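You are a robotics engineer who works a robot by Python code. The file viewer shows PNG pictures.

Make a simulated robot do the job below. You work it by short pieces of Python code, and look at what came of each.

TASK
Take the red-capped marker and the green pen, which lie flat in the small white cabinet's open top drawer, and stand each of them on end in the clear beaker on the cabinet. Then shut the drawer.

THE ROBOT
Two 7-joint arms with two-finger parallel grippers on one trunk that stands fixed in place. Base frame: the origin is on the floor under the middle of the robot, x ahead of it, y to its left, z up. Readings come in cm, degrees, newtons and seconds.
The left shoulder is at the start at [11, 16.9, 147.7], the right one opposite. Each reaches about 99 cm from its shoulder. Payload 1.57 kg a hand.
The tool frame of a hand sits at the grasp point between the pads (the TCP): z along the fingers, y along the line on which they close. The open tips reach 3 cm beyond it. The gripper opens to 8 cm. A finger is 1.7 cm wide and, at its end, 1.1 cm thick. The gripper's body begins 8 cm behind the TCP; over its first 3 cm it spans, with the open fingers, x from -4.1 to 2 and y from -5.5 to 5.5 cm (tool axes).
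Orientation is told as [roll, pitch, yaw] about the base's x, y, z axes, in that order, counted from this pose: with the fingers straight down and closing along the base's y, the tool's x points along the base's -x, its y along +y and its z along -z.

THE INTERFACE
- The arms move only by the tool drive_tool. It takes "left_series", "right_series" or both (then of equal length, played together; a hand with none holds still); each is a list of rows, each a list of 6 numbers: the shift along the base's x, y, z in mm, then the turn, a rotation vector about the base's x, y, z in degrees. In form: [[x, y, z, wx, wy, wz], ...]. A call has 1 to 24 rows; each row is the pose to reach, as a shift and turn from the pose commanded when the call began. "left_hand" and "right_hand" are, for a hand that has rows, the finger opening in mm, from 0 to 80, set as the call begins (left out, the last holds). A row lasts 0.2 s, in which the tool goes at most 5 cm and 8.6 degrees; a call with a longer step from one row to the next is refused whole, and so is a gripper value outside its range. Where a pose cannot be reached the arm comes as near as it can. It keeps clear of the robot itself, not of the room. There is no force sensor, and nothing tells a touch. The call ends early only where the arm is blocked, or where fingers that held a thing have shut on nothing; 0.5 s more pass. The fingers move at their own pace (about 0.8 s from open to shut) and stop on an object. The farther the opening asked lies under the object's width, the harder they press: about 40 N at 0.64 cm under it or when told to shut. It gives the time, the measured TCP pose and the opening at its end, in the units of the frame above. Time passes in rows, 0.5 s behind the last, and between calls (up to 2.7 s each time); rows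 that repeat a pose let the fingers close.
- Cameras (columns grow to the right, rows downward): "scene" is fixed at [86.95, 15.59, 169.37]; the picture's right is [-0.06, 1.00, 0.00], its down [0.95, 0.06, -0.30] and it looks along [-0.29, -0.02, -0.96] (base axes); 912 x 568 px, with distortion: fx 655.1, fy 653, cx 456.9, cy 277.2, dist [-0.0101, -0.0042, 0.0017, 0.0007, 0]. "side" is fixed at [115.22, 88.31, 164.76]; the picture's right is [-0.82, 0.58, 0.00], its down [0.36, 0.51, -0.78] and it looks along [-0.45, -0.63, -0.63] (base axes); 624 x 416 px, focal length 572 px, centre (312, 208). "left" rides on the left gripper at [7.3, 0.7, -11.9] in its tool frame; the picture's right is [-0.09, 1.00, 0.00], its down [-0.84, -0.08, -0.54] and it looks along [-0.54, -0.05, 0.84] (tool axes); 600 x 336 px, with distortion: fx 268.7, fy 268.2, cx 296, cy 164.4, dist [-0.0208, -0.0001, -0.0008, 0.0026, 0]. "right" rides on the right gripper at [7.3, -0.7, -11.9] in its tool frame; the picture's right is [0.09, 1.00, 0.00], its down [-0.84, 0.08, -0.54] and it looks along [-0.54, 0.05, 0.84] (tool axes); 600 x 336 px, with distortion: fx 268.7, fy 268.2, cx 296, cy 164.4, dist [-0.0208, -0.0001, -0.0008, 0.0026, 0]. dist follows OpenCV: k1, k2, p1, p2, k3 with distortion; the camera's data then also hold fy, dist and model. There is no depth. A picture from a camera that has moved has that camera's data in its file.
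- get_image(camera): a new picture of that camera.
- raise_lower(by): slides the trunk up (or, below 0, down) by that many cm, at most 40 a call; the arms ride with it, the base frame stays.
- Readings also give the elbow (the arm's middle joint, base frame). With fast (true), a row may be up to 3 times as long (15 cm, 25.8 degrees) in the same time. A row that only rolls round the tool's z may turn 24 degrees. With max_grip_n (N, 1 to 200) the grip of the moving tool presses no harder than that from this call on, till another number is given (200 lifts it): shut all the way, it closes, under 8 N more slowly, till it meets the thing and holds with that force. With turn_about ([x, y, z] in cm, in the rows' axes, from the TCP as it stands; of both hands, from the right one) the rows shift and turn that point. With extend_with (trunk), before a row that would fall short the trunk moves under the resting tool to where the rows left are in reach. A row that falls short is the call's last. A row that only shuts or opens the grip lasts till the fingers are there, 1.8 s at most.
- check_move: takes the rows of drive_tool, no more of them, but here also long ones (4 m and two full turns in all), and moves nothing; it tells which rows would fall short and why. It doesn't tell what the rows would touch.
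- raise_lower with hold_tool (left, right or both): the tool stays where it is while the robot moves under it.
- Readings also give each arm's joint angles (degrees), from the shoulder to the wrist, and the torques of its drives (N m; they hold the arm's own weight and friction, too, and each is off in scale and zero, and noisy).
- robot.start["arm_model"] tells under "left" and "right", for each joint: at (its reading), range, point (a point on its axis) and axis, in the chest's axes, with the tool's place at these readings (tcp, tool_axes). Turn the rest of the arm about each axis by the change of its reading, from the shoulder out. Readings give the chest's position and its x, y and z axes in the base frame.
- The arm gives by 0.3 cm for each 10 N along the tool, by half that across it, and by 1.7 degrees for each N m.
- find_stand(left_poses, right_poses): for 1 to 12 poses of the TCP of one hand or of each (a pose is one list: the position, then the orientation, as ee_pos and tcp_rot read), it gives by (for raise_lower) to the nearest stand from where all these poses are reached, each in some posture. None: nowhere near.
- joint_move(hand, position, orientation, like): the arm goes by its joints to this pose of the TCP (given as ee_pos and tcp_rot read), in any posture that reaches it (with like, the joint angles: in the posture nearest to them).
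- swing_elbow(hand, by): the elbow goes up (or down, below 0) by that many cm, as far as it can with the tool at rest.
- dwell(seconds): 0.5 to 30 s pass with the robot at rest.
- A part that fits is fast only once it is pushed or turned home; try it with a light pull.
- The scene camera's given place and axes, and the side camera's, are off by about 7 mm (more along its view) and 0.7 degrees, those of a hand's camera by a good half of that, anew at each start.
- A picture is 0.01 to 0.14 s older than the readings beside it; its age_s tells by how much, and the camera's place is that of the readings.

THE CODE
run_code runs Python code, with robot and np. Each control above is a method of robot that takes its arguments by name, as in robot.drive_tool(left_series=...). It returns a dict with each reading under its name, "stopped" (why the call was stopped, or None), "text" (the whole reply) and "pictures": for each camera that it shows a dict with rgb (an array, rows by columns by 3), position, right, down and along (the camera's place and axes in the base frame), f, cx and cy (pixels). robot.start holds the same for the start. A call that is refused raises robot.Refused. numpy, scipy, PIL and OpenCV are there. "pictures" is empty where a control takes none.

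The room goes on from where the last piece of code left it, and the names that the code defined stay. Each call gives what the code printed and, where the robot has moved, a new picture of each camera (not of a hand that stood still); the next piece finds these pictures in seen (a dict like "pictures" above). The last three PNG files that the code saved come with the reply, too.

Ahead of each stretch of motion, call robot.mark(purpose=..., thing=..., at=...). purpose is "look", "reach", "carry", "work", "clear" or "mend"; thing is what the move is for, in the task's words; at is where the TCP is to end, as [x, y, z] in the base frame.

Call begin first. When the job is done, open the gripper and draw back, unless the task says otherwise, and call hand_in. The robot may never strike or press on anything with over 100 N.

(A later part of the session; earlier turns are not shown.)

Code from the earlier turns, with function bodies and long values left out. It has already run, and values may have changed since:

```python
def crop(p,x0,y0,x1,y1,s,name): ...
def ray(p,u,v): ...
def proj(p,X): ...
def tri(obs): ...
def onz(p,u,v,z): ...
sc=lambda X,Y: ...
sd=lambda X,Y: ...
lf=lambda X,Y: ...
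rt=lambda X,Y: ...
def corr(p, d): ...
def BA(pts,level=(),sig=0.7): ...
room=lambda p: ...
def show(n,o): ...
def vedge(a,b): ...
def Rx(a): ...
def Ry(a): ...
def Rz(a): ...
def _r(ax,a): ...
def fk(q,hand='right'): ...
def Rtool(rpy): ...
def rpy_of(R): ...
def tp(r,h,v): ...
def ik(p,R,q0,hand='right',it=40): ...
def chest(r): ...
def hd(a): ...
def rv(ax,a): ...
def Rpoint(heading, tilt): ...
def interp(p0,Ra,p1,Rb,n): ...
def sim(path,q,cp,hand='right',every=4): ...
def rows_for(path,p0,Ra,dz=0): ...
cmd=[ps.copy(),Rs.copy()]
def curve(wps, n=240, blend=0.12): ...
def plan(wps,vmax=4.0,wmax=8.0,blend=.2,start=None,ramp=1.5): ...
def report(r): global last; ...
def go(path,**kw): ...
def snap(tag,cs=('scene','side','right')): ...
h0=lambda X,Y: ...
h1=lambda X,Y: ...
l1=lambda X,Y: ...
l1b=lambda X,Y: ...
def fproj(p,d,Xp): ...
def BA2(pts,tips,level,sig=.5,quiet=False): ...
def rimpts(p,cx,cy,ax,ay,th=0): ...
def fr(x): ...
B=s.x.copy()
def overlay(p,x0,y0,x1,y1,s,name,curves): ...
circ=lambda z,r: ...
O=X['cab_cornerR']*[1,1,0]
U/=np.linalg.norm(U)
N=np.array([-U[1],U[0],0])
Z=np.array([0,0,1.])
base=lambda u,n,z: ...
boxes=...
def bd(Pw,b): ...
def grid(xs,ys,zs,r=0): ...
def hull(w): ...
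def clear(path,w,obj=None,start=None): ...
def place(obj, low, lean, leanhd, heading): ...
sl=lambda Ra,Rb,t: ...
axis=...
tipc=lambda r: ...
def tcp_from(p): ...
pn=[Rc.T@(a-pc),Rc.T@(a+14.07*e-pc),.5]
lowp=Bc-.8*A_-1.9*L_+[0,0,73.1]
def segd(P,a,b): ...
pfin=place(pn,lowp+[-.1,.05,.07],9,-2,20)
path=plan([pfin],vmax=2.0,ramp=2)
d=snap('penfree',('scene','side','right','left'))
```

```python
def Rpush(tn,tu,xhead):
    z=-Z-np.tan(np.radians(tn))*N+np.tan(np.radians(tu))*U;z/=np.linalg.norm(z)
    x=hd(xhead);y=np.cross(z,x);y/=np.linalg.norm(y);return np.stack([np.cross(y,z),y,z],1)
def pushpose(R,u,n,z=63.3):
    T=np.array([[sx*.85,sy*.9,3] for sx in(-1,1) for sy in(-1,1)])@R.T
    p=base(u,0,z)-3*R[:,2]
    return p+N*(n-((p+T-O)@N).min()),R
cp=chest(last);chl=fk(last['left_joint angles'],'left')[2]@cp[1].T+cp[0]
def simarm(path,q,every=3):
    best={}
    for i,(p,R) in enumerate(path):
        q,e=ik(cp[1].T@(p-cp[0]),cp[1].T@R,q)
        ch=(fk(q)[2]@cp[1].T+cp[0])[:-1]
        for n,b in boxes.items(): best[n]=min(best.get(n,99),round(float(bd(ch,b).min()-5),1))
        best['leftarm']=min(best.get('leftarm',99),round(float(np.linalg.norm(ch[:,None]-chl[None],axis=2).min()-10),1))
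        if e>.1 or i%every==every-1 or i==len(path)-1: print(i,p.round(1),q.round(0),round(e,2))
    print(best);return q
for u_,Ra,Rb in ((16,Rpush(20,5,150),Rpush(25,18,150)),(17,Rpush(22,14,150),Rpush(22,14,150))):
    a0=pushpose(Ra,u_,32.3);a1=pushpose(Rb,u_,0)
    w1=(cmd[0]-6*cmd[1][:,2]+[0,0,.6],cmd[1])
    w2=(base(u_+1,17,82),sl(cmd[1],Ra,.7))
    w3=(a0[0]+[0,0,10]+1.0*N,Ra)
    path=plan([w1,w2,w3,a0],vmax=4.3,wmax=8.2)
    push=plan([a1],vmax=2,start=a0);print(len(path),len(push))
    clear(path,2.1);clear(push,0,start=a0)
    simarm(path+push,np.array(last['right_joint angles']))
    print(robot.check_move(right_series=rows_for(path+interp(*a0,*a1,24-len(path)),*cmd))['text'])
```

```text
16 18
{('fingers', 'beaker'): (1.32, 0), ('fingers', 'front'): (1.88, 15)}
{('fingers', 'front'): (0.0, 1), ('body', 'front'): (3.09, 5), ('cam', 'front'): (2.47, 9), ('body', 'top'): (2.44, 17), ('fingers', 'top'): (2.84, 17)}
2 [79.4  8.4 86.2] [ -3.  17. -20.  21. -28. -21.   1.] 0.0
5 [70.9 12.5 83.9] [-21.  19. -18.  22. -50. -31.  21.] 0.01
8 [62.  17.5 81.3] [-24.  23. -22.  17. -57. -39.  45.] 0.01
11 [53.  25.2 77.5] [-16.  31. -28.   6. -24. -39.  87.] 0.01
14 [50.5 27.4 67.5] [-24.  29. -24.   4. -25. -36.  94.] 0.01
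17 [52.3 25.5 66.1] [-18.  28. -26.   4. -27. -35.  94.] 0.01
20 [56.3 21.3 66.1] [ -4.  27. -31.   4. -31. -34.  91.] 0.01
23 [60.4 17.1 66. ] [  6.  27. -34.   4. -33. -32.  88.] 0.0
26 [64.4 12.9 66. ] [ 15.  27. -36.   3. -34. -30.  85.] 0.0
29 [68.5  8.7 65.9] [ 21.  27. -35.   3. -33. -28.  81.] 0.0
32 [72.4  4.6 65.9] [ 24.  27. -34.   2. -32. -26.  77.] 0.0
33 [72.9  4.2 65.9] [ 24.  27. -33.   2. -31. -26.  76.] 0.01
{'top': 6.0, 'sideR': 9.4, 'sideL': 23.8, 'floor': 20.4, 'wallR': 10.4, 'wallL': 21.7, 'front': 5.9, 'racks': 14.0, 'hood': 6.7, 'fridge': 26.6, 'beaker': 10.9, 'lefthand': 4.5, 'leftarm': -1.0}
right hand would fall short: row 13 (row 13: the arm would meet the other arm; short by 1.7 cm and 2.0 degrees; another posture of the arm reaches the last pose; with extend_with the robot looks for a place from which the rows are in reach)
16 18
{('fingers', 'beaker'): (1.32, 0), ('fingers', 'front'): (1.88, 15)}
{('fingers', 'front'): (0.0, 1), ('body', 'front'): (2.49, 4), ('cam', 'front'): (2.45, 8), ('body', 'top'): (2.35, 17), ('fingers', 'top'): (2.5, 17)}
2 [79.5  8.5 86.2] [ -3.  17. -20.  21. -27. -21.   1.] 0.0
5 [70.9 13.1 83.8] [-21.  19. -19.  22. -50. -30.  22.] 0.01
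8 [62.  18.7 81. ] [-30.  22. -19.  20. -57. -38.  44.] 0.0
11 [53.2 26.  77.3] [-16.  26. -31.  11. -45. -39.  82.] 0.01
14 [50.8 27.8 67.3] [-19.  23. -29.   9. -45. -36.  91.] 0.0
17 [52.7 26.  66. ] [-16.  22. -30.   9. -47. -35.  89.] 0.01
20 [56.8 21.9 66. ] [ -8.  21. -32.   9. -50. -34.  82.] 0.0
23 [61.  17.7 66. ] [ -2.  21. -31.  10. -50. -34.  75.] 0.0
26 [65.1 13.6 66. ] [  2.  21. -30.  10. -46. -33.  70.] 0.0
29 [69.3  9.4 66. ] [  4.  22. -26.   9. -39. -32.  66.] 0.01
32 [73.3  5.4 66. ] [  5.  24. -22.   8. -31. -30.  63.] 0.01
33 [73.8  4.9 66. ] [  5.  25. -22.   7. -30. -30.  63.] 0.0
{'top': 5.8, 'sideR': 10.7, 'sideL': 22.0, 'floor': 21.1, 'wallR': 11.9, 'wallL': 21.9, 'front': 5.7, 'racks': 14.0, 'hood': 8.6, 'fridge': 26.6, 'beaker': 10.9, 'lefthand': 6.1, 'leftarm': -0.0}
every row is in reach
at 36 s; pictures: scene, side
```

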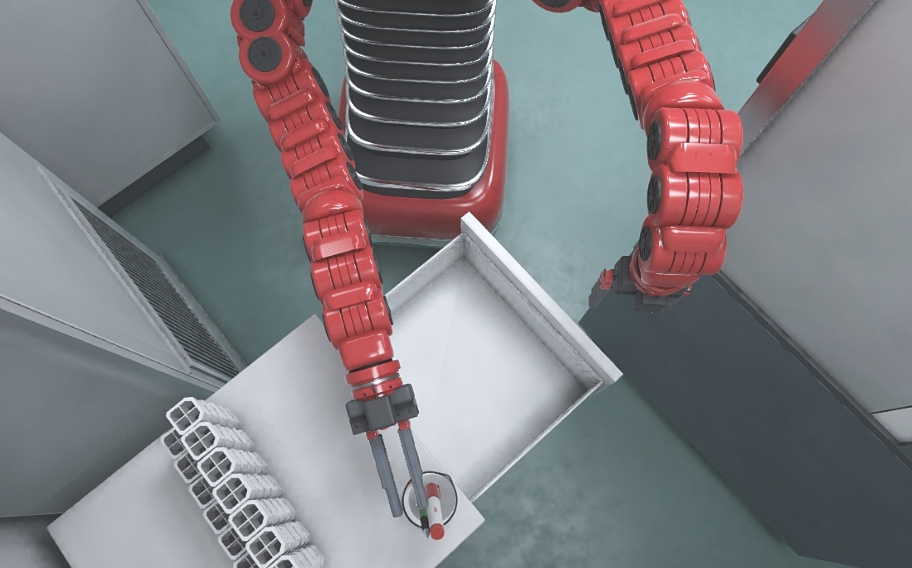

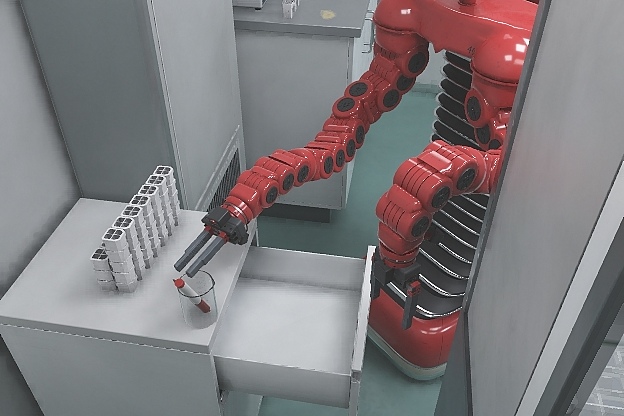

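```python
opts=[]
for u_,Ra,Rb in ((14,Rpush(12,28,140),Rpush(24,25,140)),(12,Rpush(12,22,140),Rpush(24,22,140)),(15,Rpush(10,35,140),Rpush(24,30,140))):
    a0=pushpose(Ra,u_,32.3,63.8);a1=pushpose(Rb,u_,0,63.8)
    w1=(cmd[0]-6*cmd[1][:,2]+[0,0,.6],cmd[1])
    w2=(base(u_+1,17,80),sl(cmd[1],Ra,.7))
    w3=(a0[0]+[0,0,9.5]+1.0*N,Ra)
    path=plan([w1,w2,w3,a0],vmax=4.0,wmax=8.0)
    push=plan([a1],vmax=2,start=a0);print(len(path),len(push))
    clear(path,2.1);clear(push,0,start=a0)
    simarm(path+push,np.array(last['right_joint angles']))
    print(robot.check_move(right_series=rows_for(path+interp(*a0,*a1,24-len(path)),*cmd))['text'])
    opts.append((u_,Ra,Rb,a0,a1,path))
```

```text
17 18
{('fingers', 'beaker'): (1.31, 0), ('fingers', 'front'): (2.1, 16), ('body', 'front'): (3.74, 16)}
{('fingers', 'front'): (0.0, 1), ('body', 'front'): (1.56, 5), ('cam', 'front'): (2.92, 9), ('body', 'top'): (1.84, 17), ('fingers', 'top'): (2.49, 17)}
2 [79.9  7.9 86.2] [ -1.  17. -20.  20. -23. -20.  -1.] 0.02
5 [71.4 11.1 83.2] [-16.  16. -22.  25. -43. -28.  18.] 0.0
8 [62.8 14.5 80.2] [-27.  17. -22.  26. -56. -35.  36.] 0.0
11 [53.9 20.9 77.6] [-37.  17. -24.  26. -64. -38.  54.] 0.01
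14 [48.4 25.  71.1] [-39.  15. -26.  25. -64. -36.  70.] 0.01
17 [49.2 24.2 66.4] [-37.  13. -26.  24. -61. -34.  70.] 0.01
20 [53.2 20.3 66.4] [-32.  13. -25.  25. -58. -34.  65.] 0.0
23 [57.3 16.2 66.4] [-27.  13. -24.  25. -55. -34.  60.] 0.0
26 [61.4 12.2 66.4] [-20.  13. -22.  24. -51. -34.  57.] 0.0
29 [65.6  8.1 66.3] [-14.  14. -21.  23. -46. -34.  56.] 0.0
32 [69.7  4.1 66.3] [ -7.  15. -20.  21. -41. -33.  55.] 0.0
34 [71.4  2.4 66.3] [ -4.  16. -19.  20. -39. -32.  55.] 0.01
{'top': 5.4, 'sideR': 6.8, 'sideL': 23.7, 'floor': 20.4, 'wallR': 9.0, 'wallL': 26.4, 'front': 5.4, 'racks': 13.9, 'hood': 16.6, 'fridge': 26.6, 'beaker': 10.8, 'lefthand': 13.2, 'leftarm': 6.0}
every row is in reach
17 18
{('fingers', 'beaker'): (1.31, 0), ('fingers', 'front'): (2.1, 16)}
{('fingers', 'front'): (0.0, 1), ('body', 'front'): (2.28, 5), ('cam', 'front'): (3.32, 9), ('body', 'top'): (2.14, 17), ('fingers', 'top'): (2.51, 17), ('body', 'sideR'): (3.74, 17)}
2 [79.8  7.7 86.2] [ -1.  17. -20.  21. -24. -21.  -1.] 0.02
5 [70.8 10.3 83.2] [-17.  16. -21.  25. -45. -29.  16.] 0.01
8 [61.7 13.  80.3] [-30.  17. -21.  27. -59. -37.  32.] 0.0
11 [52.7 19.5 77.7] [-35.  18. -27.  25. -70. -39.  52.] 0.0
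14 [47.2 23.8 71.3] [-32.  15. -33.  23. -72. -37.  70.] 0.01
17 [48.  23.  66.5] [-31.  13. -32.  23. -70. -35.  70.] 0.01
20 [52.  19.1 66.5] [-27.  13. -31.  23. -69. -35.  63.] 0.0
23 [56.1 15.  66.5] [-22.  13. -29.  24. -65. -35.  58.] 0.0
26 [60.2 10.9 66.4] [-16.  13. -28.  23. -61. -34.  54.] 0.0
29 [64.3  6.8 66.4] [ -9.  14. -26.  22. -56. -34.  52.] 0.0
32 [68.3  2.8 66.4] [ -2.  15. -25.  21. -51. -33.  51.] 0.0
34 [70.1  1.1 66.4] [  1.  15. -24.  20. -48. -32.  52.] 0.01
{'top': 5.7, 'sideR': 6.7, 'sideL': 23.7, 'floor': 20.7, 'wallR': 9.1, 'wallL': 26.5, 'front': 6.0, 'racks': 13.9, 'hood': 16.7, 'fridge': 26.6, 'beaker': 10.8, 'lefthand': 13.7, 'leftarm': 5.4}
every row is in reach
17 18
{('fingers', 'beaker'): (1.31, 0), ('fingers', 'front'): (2.11, 16), ('body', 'front'): (2.71, 16)}
{('fingers', 'front'): (0.0, 1), ('body', 'front'): (0.65, 4), ('cam', 'front'): (2.45, 8), ('body', 'top'): (1.28, 17), ('fingers', 'top'): (2.46, 17)}
2 [79.9  8.  86.2] [ -0.  17. -21.  20. -23. -20.  -1.] 0.01
5 [71.8 11.5 83.2] [-14.  16. -22.  25. -41. -27.  18.] 0.0
8 [63.5 15.1 80.2] [-24.  16. -24.  27. -53. -33.  35.] 0.0
11 [54.5 21.4 77.5] [-36.  15. -26.  27. -62. -35.  53.] 0.0
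14 [49.  25.4 70.9] [-39.  13. -29.  26. -63. -33.  67.] 0.0
17 [49.8 24.6 66.2] [-36.  11. -29.  26. -60. -31.  67.] 0.01
20 [53.8 20.7 66.2] [-31.  11. -27.  26. -57. -31.  62.] 0.0
23 [57.9 16.7 66.2] [-25.  11. -26.  26. -54. -32.  58.] 0.0
26 [62.  12.6 66.2] [-18.  12. -24.  25. -49. -32.  56.] 0.0
29 [66.1  8.6 66.2] [-11.  13. -23.  23. -45. -32.  55.] 0.0
32 [70.2  4.6 66.2] [ -4.  14. -22.  21. -40. -31.  54.] 0.0
34 [72.   2.9 66.2] [ -1.  15. -21.  20. -38. -30.  55.] 0.01
{'top': 4.8, 'sideR': 6.1, 'sideL': 23.7, 'floor': 19.8, 'wallR': 8.2, 'wallL': 26.4, 'front': 4.5, 'racks': 13.9, 'hood': 17.8, 'fridge': 26.6, 'beaker': 10.8, 'lefthand': 13.7, 'leftarm': 6.2}
every row is in reach
at 36 s; pictures: scene, side
```

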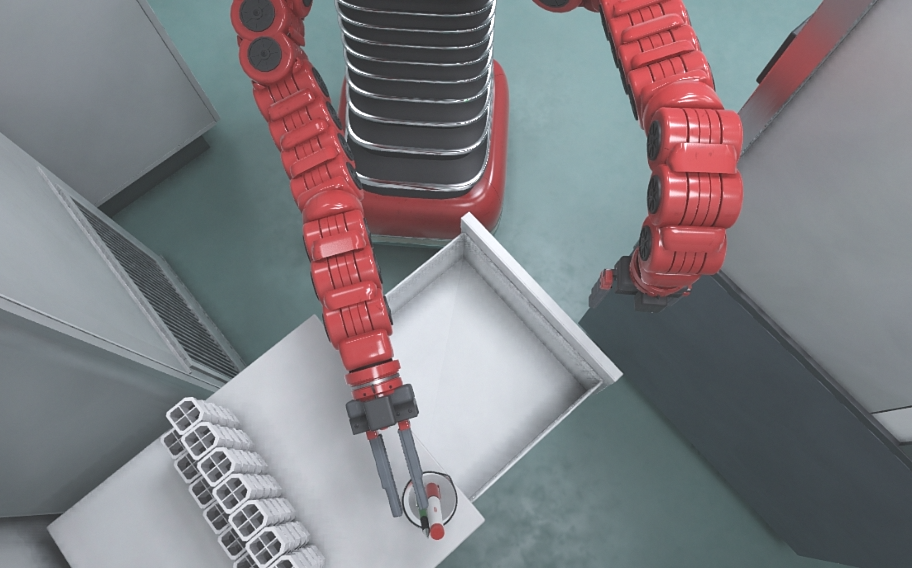

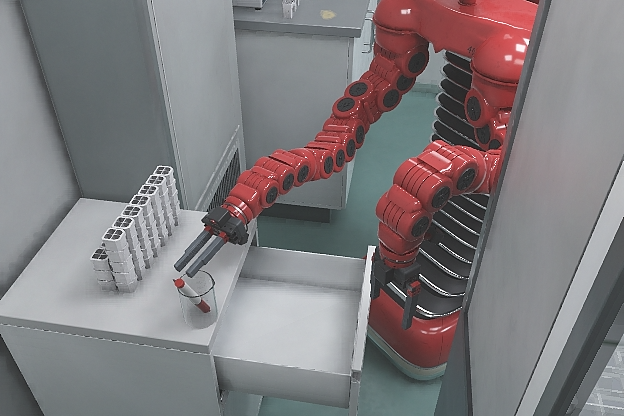

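```python
def pushpose(R,u,n,z=63.3):
    T=np.array([[sx*.85,sy*1.8,3] for sx in(-1,1) for sy in(-1,1)])@R.T
    p=base(u,0,z)-3*R[:,2]
    return p+N*(n-((p+T-O)@N).min()),R
u_=12.5;Ra,Rb=Rpush(12,23,135),Rpush(24,22,135)
a0=pushpose(Ra,u_,32.0,63.8)
w1=(cmd[0]-6*cmd[1][:,2]+[0,0,.6],cmd[1])
w2=(base(u_+1,17,80),sl(cmd[1],Ra,.7))
w3=(a0[0]+[0,0,9.5]+1.2*N,Ra)
path=plan([w1,w2,w3,a0],vmax=4.0,wmax=8.0)
clear(path,2.1);a1=pushpose(Rb,u_,0,63.8);clear(plan([a1],vmax=2,start=a0),2.1,start=a0)
t=robot.check_move(right_series=rows_for(path+interp(*a0,*a1,24-len(path)),*cmd))['text'];print(t)
if 'every row' in t:
    robot.mark(purpose='reach',thing='top drawer',at=[float(a) for a in a0[0].round(1)])
    go(path)
    d=snap('prepush',('scene','side','right','left'))
    fl=[base(37.4,0,z) for z in range(30,53,2)]+[base(39.1,0,z) for z in range(30,73,2)]+[base(u,0,51) for u in range(20,38,2)]
    overlay(d['side'],190,330,280,416,10,'a.png',[fl])
    overlay(d['left'],150,210,250,290,10,'b.png',[fl])
    overlay(d['scene'],370,440,490,560,8,'c.png',[circ(B[2],B[3])])
```

```text
{('fingers', 'beaker'): (1.31, 0), ('fingers', 'front'): (1.9, 16)}
{('fingers', 'front'): (0.0, 1), ('body', 'front'): (2.16, 5), ('cam', 'front'): (3.51, 9), ('body', 'top'): (2.02, 17), ('fingers', 'top'): (2.21, 17)}
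every row is in reach
stopped None t 39.6 pos [48.23, 23.39, 66.47] rot [23.4, -10.2, -49.4] w 2.11 q [-35.1, 13.0, -29.2, 23.8, -66.9, -35.4, 74.2]
  cmd [48.1  23.54 66.51] [ 23.4 -10.2 -49.4] left [60.57, 37.46, 82.01] [41.15, 36.87, 103.64] chest [0.27, 0.13, 99.13] tq [0.67, 10.02, -4.27, 0.48, -0.11, -0.02, -0.01]
at 40 s; pictures: scene, right, side, a.png, b.png, c.png
```

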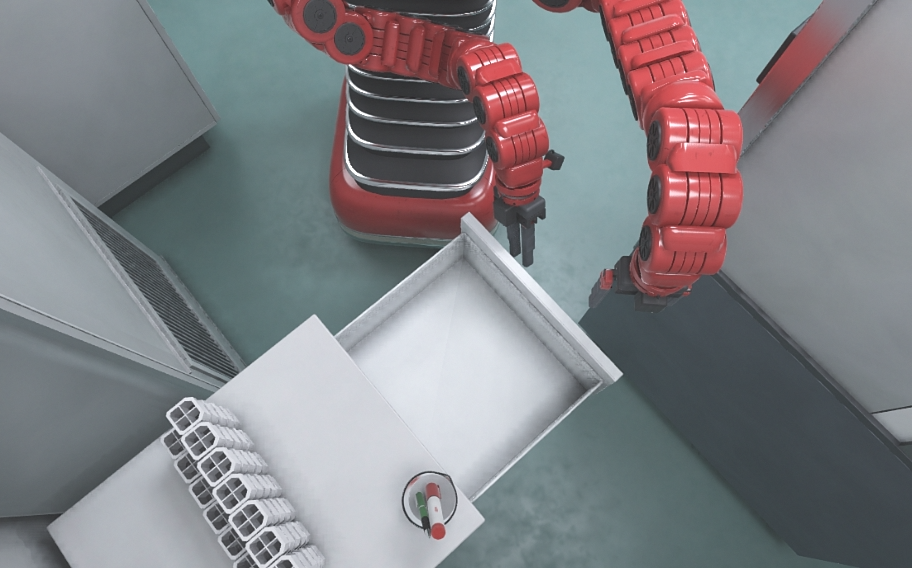

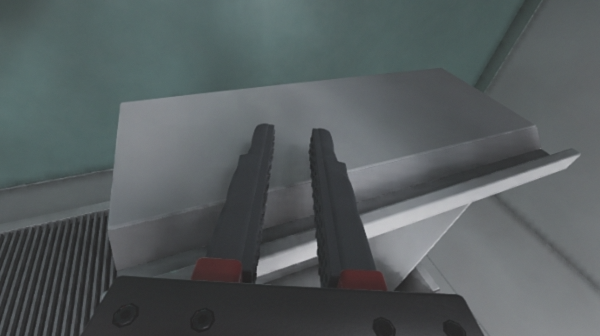

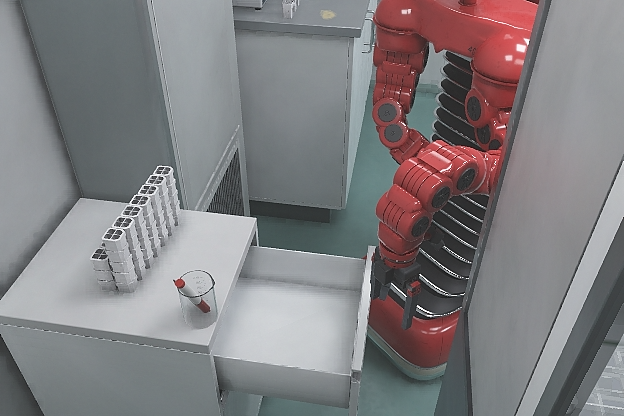

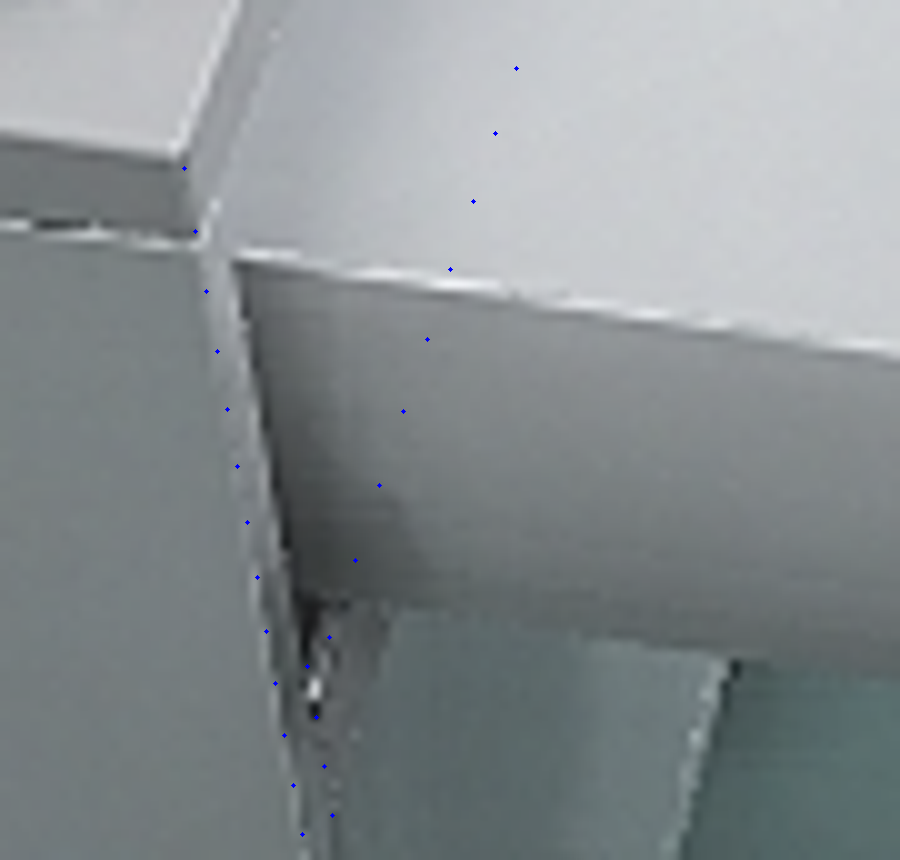

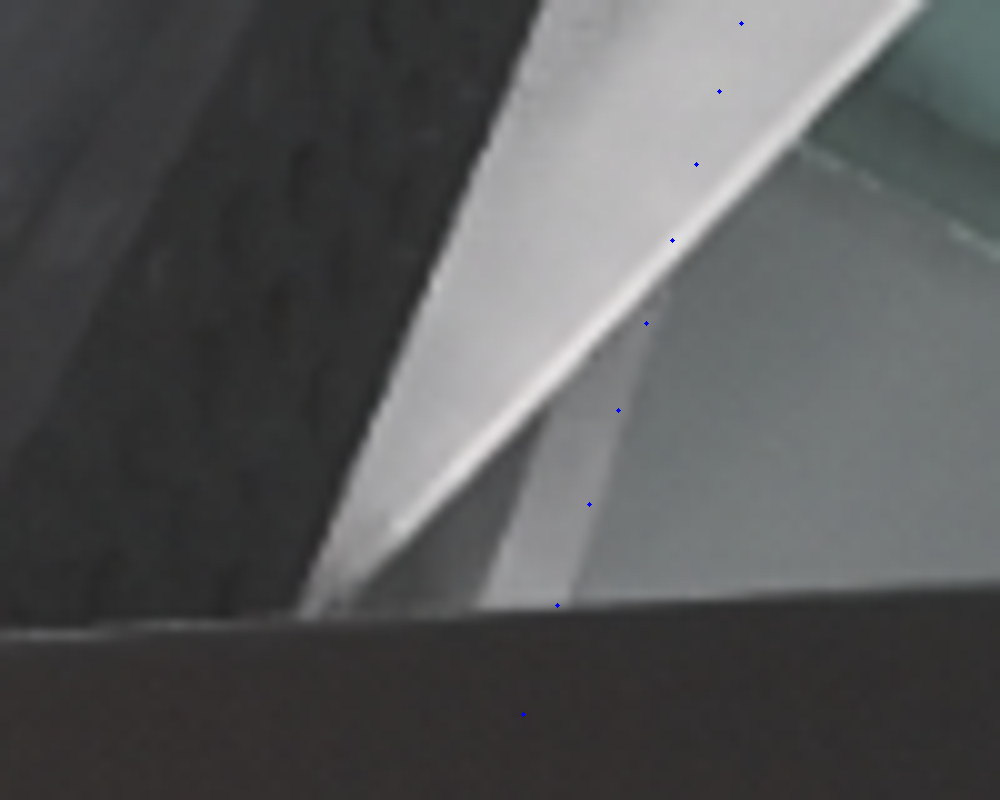

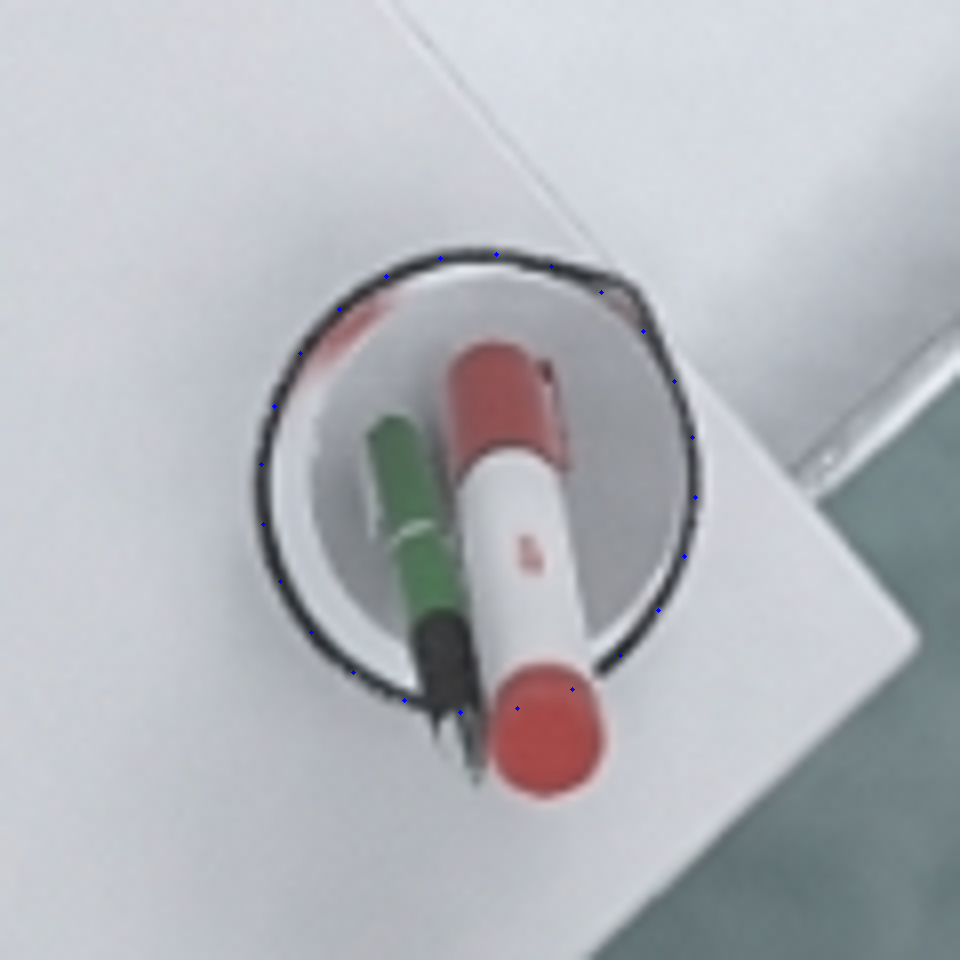

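```python
a1=pushpose(Rb,u_,0.0,63.8)
push=plan([a1],vmax=1.8,ramp=4);print(len(push))
t=robot.check_move(right_series=rows_for(push,*cmd))['text'];print(t)
if 'every row' in t:
    robot.mark(purpose='work',thing='top drawer',at=[float(a) for a in a1[0].round(1)])
    go(push)
    d=snap('pushed',('scene','side','right','left'))
    print([room(p) for p in tipc(last)])
    crop(d['side'],170,200,330,416,5,'a.png');crop(d['right'],0,0,600,336,2,'b.png');crop(d['left'],0,60,300,336,4,'c.png')
```

```text
22
every row is in reach
stopped None t 44.3 pos [70.1, 1.3, 66.13] rot [23.2, -20.1, -53.4] w 2.1 q [0.0, 15.3, -23.9, 19.9, -47.2, -32.8, 56.7]
  cmd [70.46  1.37 66.37] [ 23.6 -20.7 -53.8] left [60.54, 37.49, 82.02] [41.15, 36.87, 103.64] chest [0.27, 0.11, 99.14] tq [3.97, 14.61, -0.4, 5.29, -1.2, 3.03, -0.04]
[array([11. ,  0.3, 63.5]), array([13.1,  0.3, 64.3]), array([11.2,  1.8, 62.9]), array([13.3,  1.8, 63.7])]
at 44 s; pictures: scene, right, side, a.png, b.png, c.png
```

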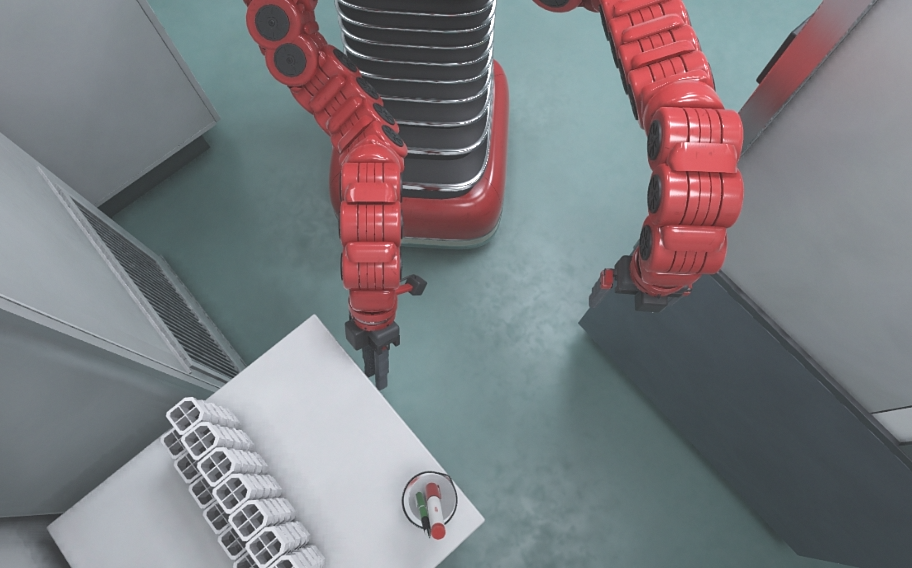

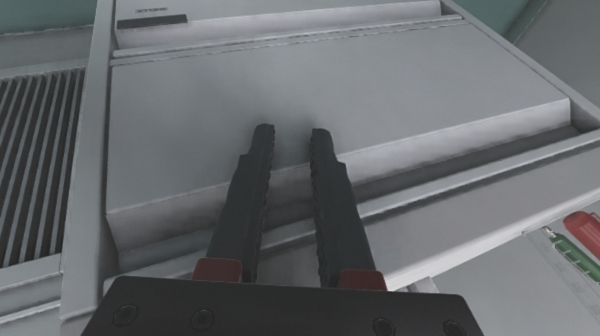

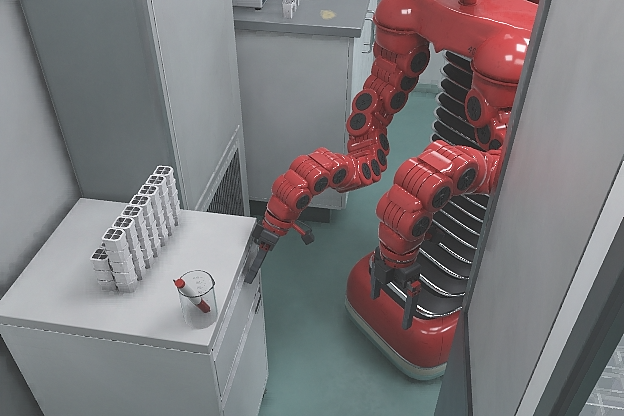

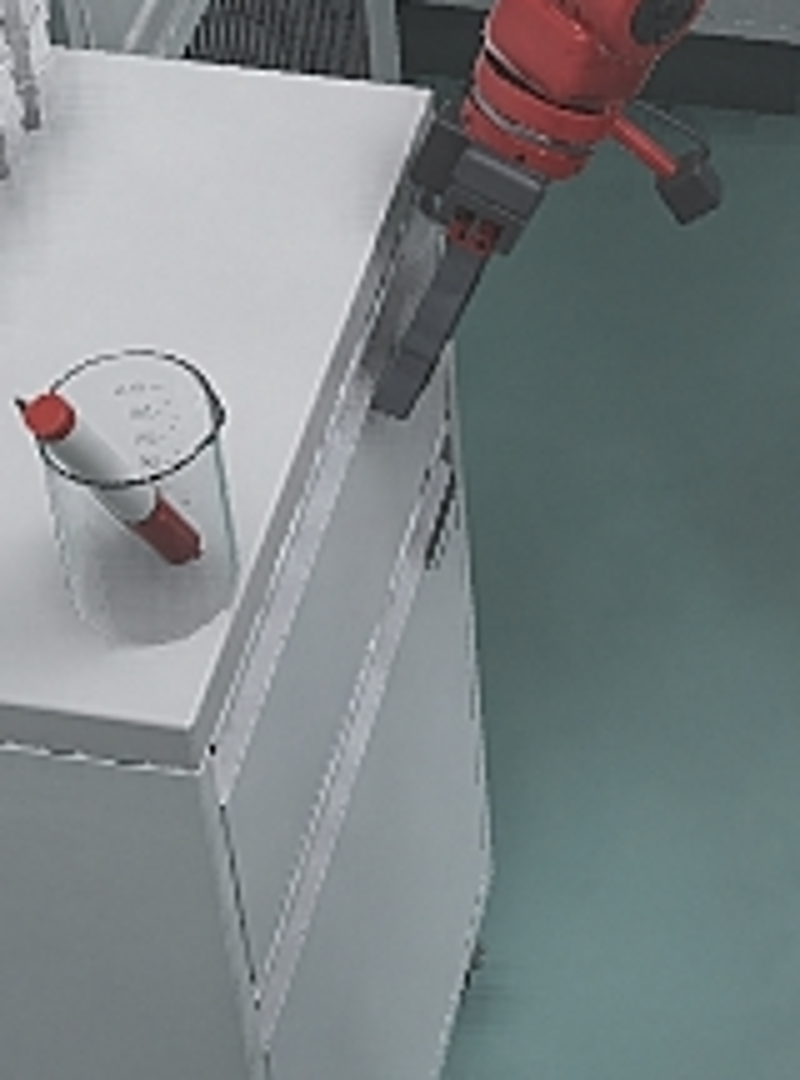

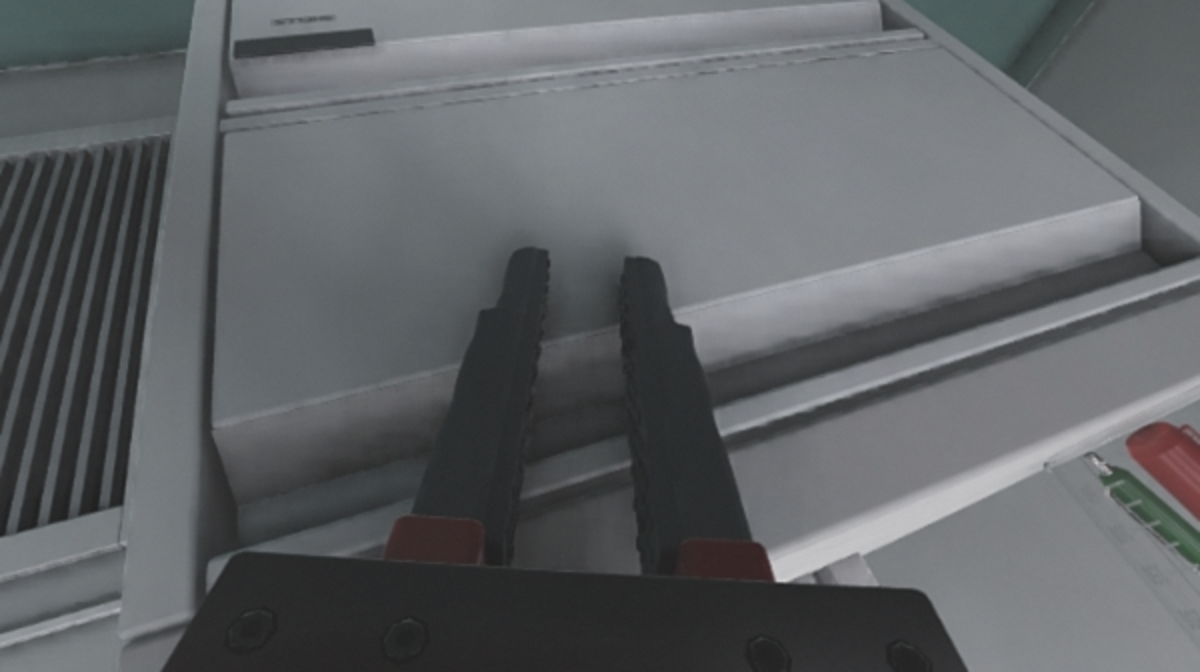

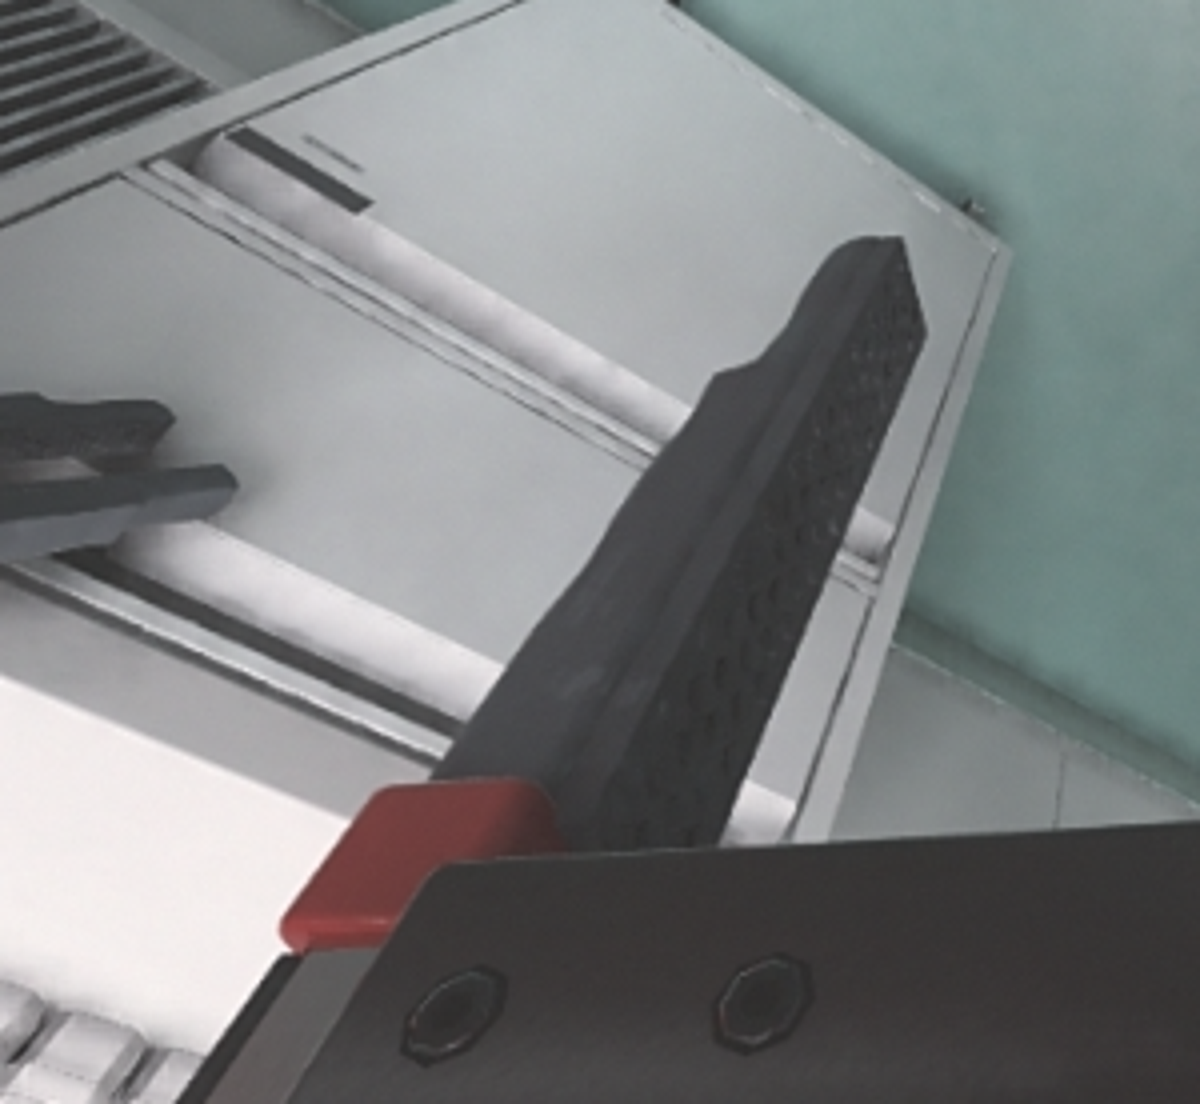

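```python
crop(d['right'],85,5,165,85,12,'a.png');crop(d['left'],10,70,80,130,14,'b.png');crop(d['right'],410,0,500,50,12,'c.png')
```

```text
at 44 s; pictures: a.png, b.png, c.png
```

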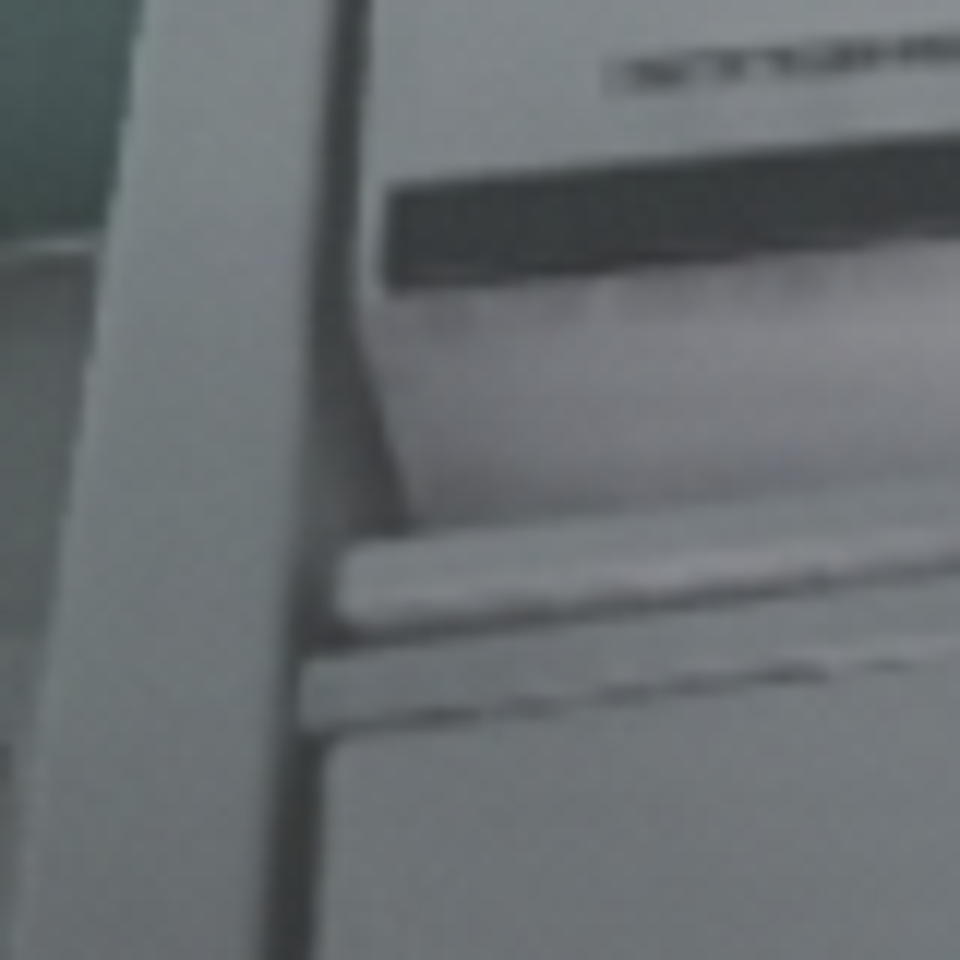

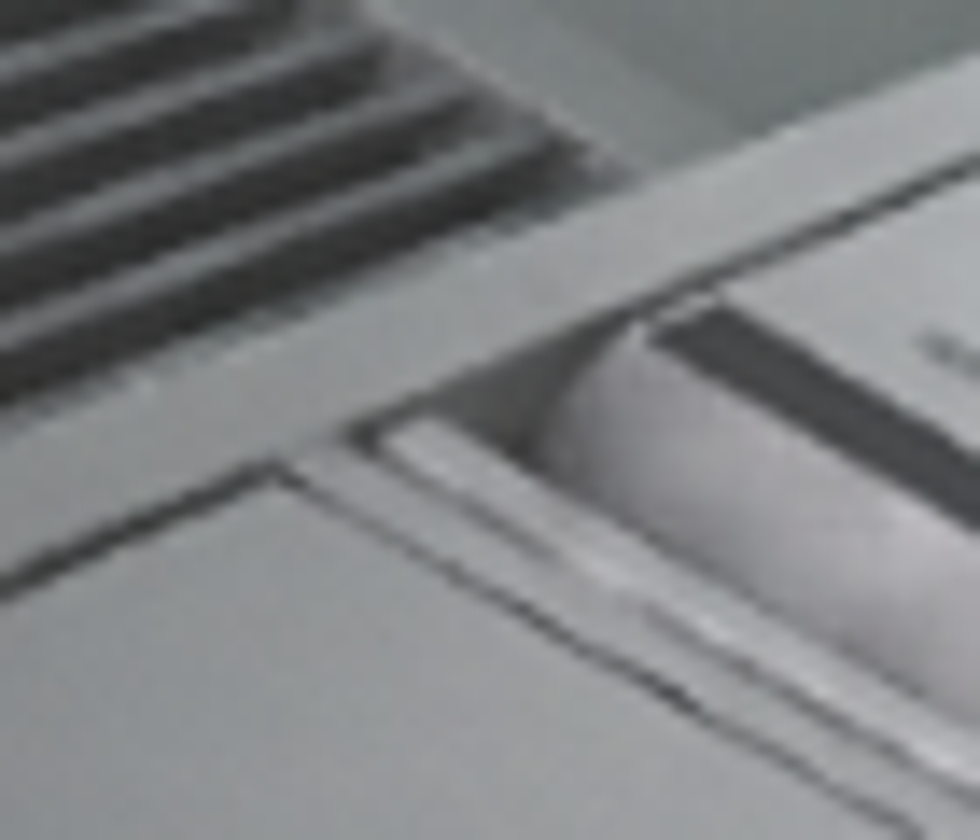

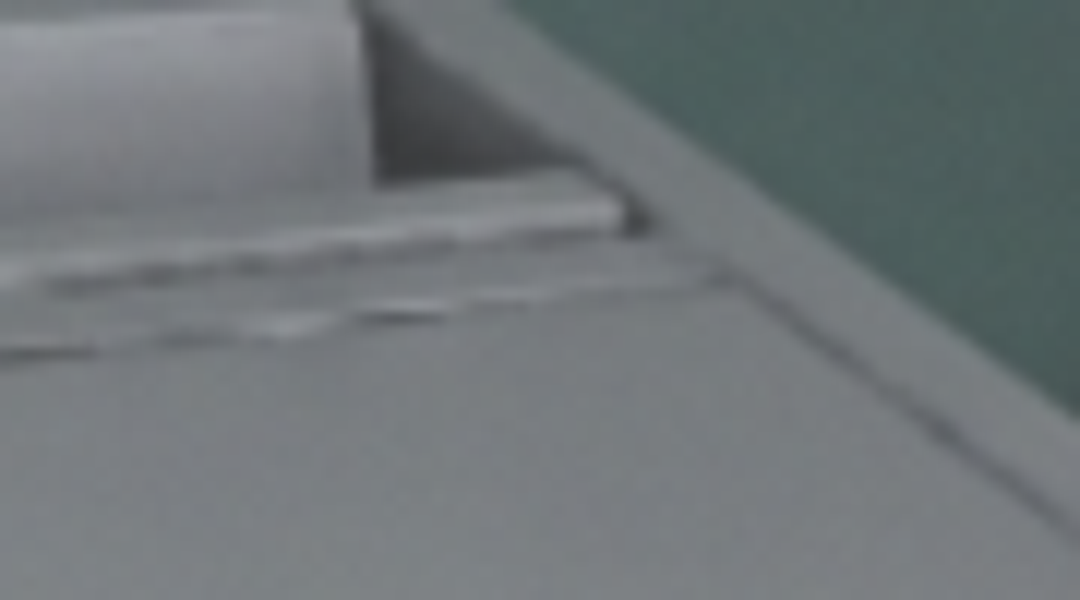

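```python
end=(cmd[0]+11*N+[0,0,9],cmd[1])
path=plan([(cmd[0]+4*N+[0,0,1],cmd[1]),end],vmax=3,ramp=1)
t=robot.check_move(right_series=rows_for(path,*cmd))['text'];print(t)
if 'every row' in t:
    robot.mark(purpose='clear',thing='top drawer',at=[float(a) for a in end[0].round(1)])
    go(path,right_hand=80)
    d=snap('end',('scene','side','right','left'))
    overlay(d['scene'],370,440,490,560,8,'a.png',[circ(B[2],B[3])]);crop(d['left'],0,60,300,336,4,'b.png');crop(d['left'],10,70,80,130,14,'c.png')
```

```text
every row is in reach
stopped None t 46.0 pos [62.71, 8.82, 75.31] rot [23.8, -20.7, -53.8] w 7.98 q [-12.9, 17.1, -30.1, 22.5, -68.7, -36.9, 57.1]
  cmd [62.67  9.15 75.37] [ 23.6 -20.7 -53.8] left [60.58, 37.45, 82.01] [41.47, 36.61, 103.66] chest [0.3, 0.11, 99.14] tq [1.13, 10.64, -3.64, 1.49, -0.16, 0.33, 0.0]
at 46 s; pictures: scene, right, side, a.png, b.png, c.png
```

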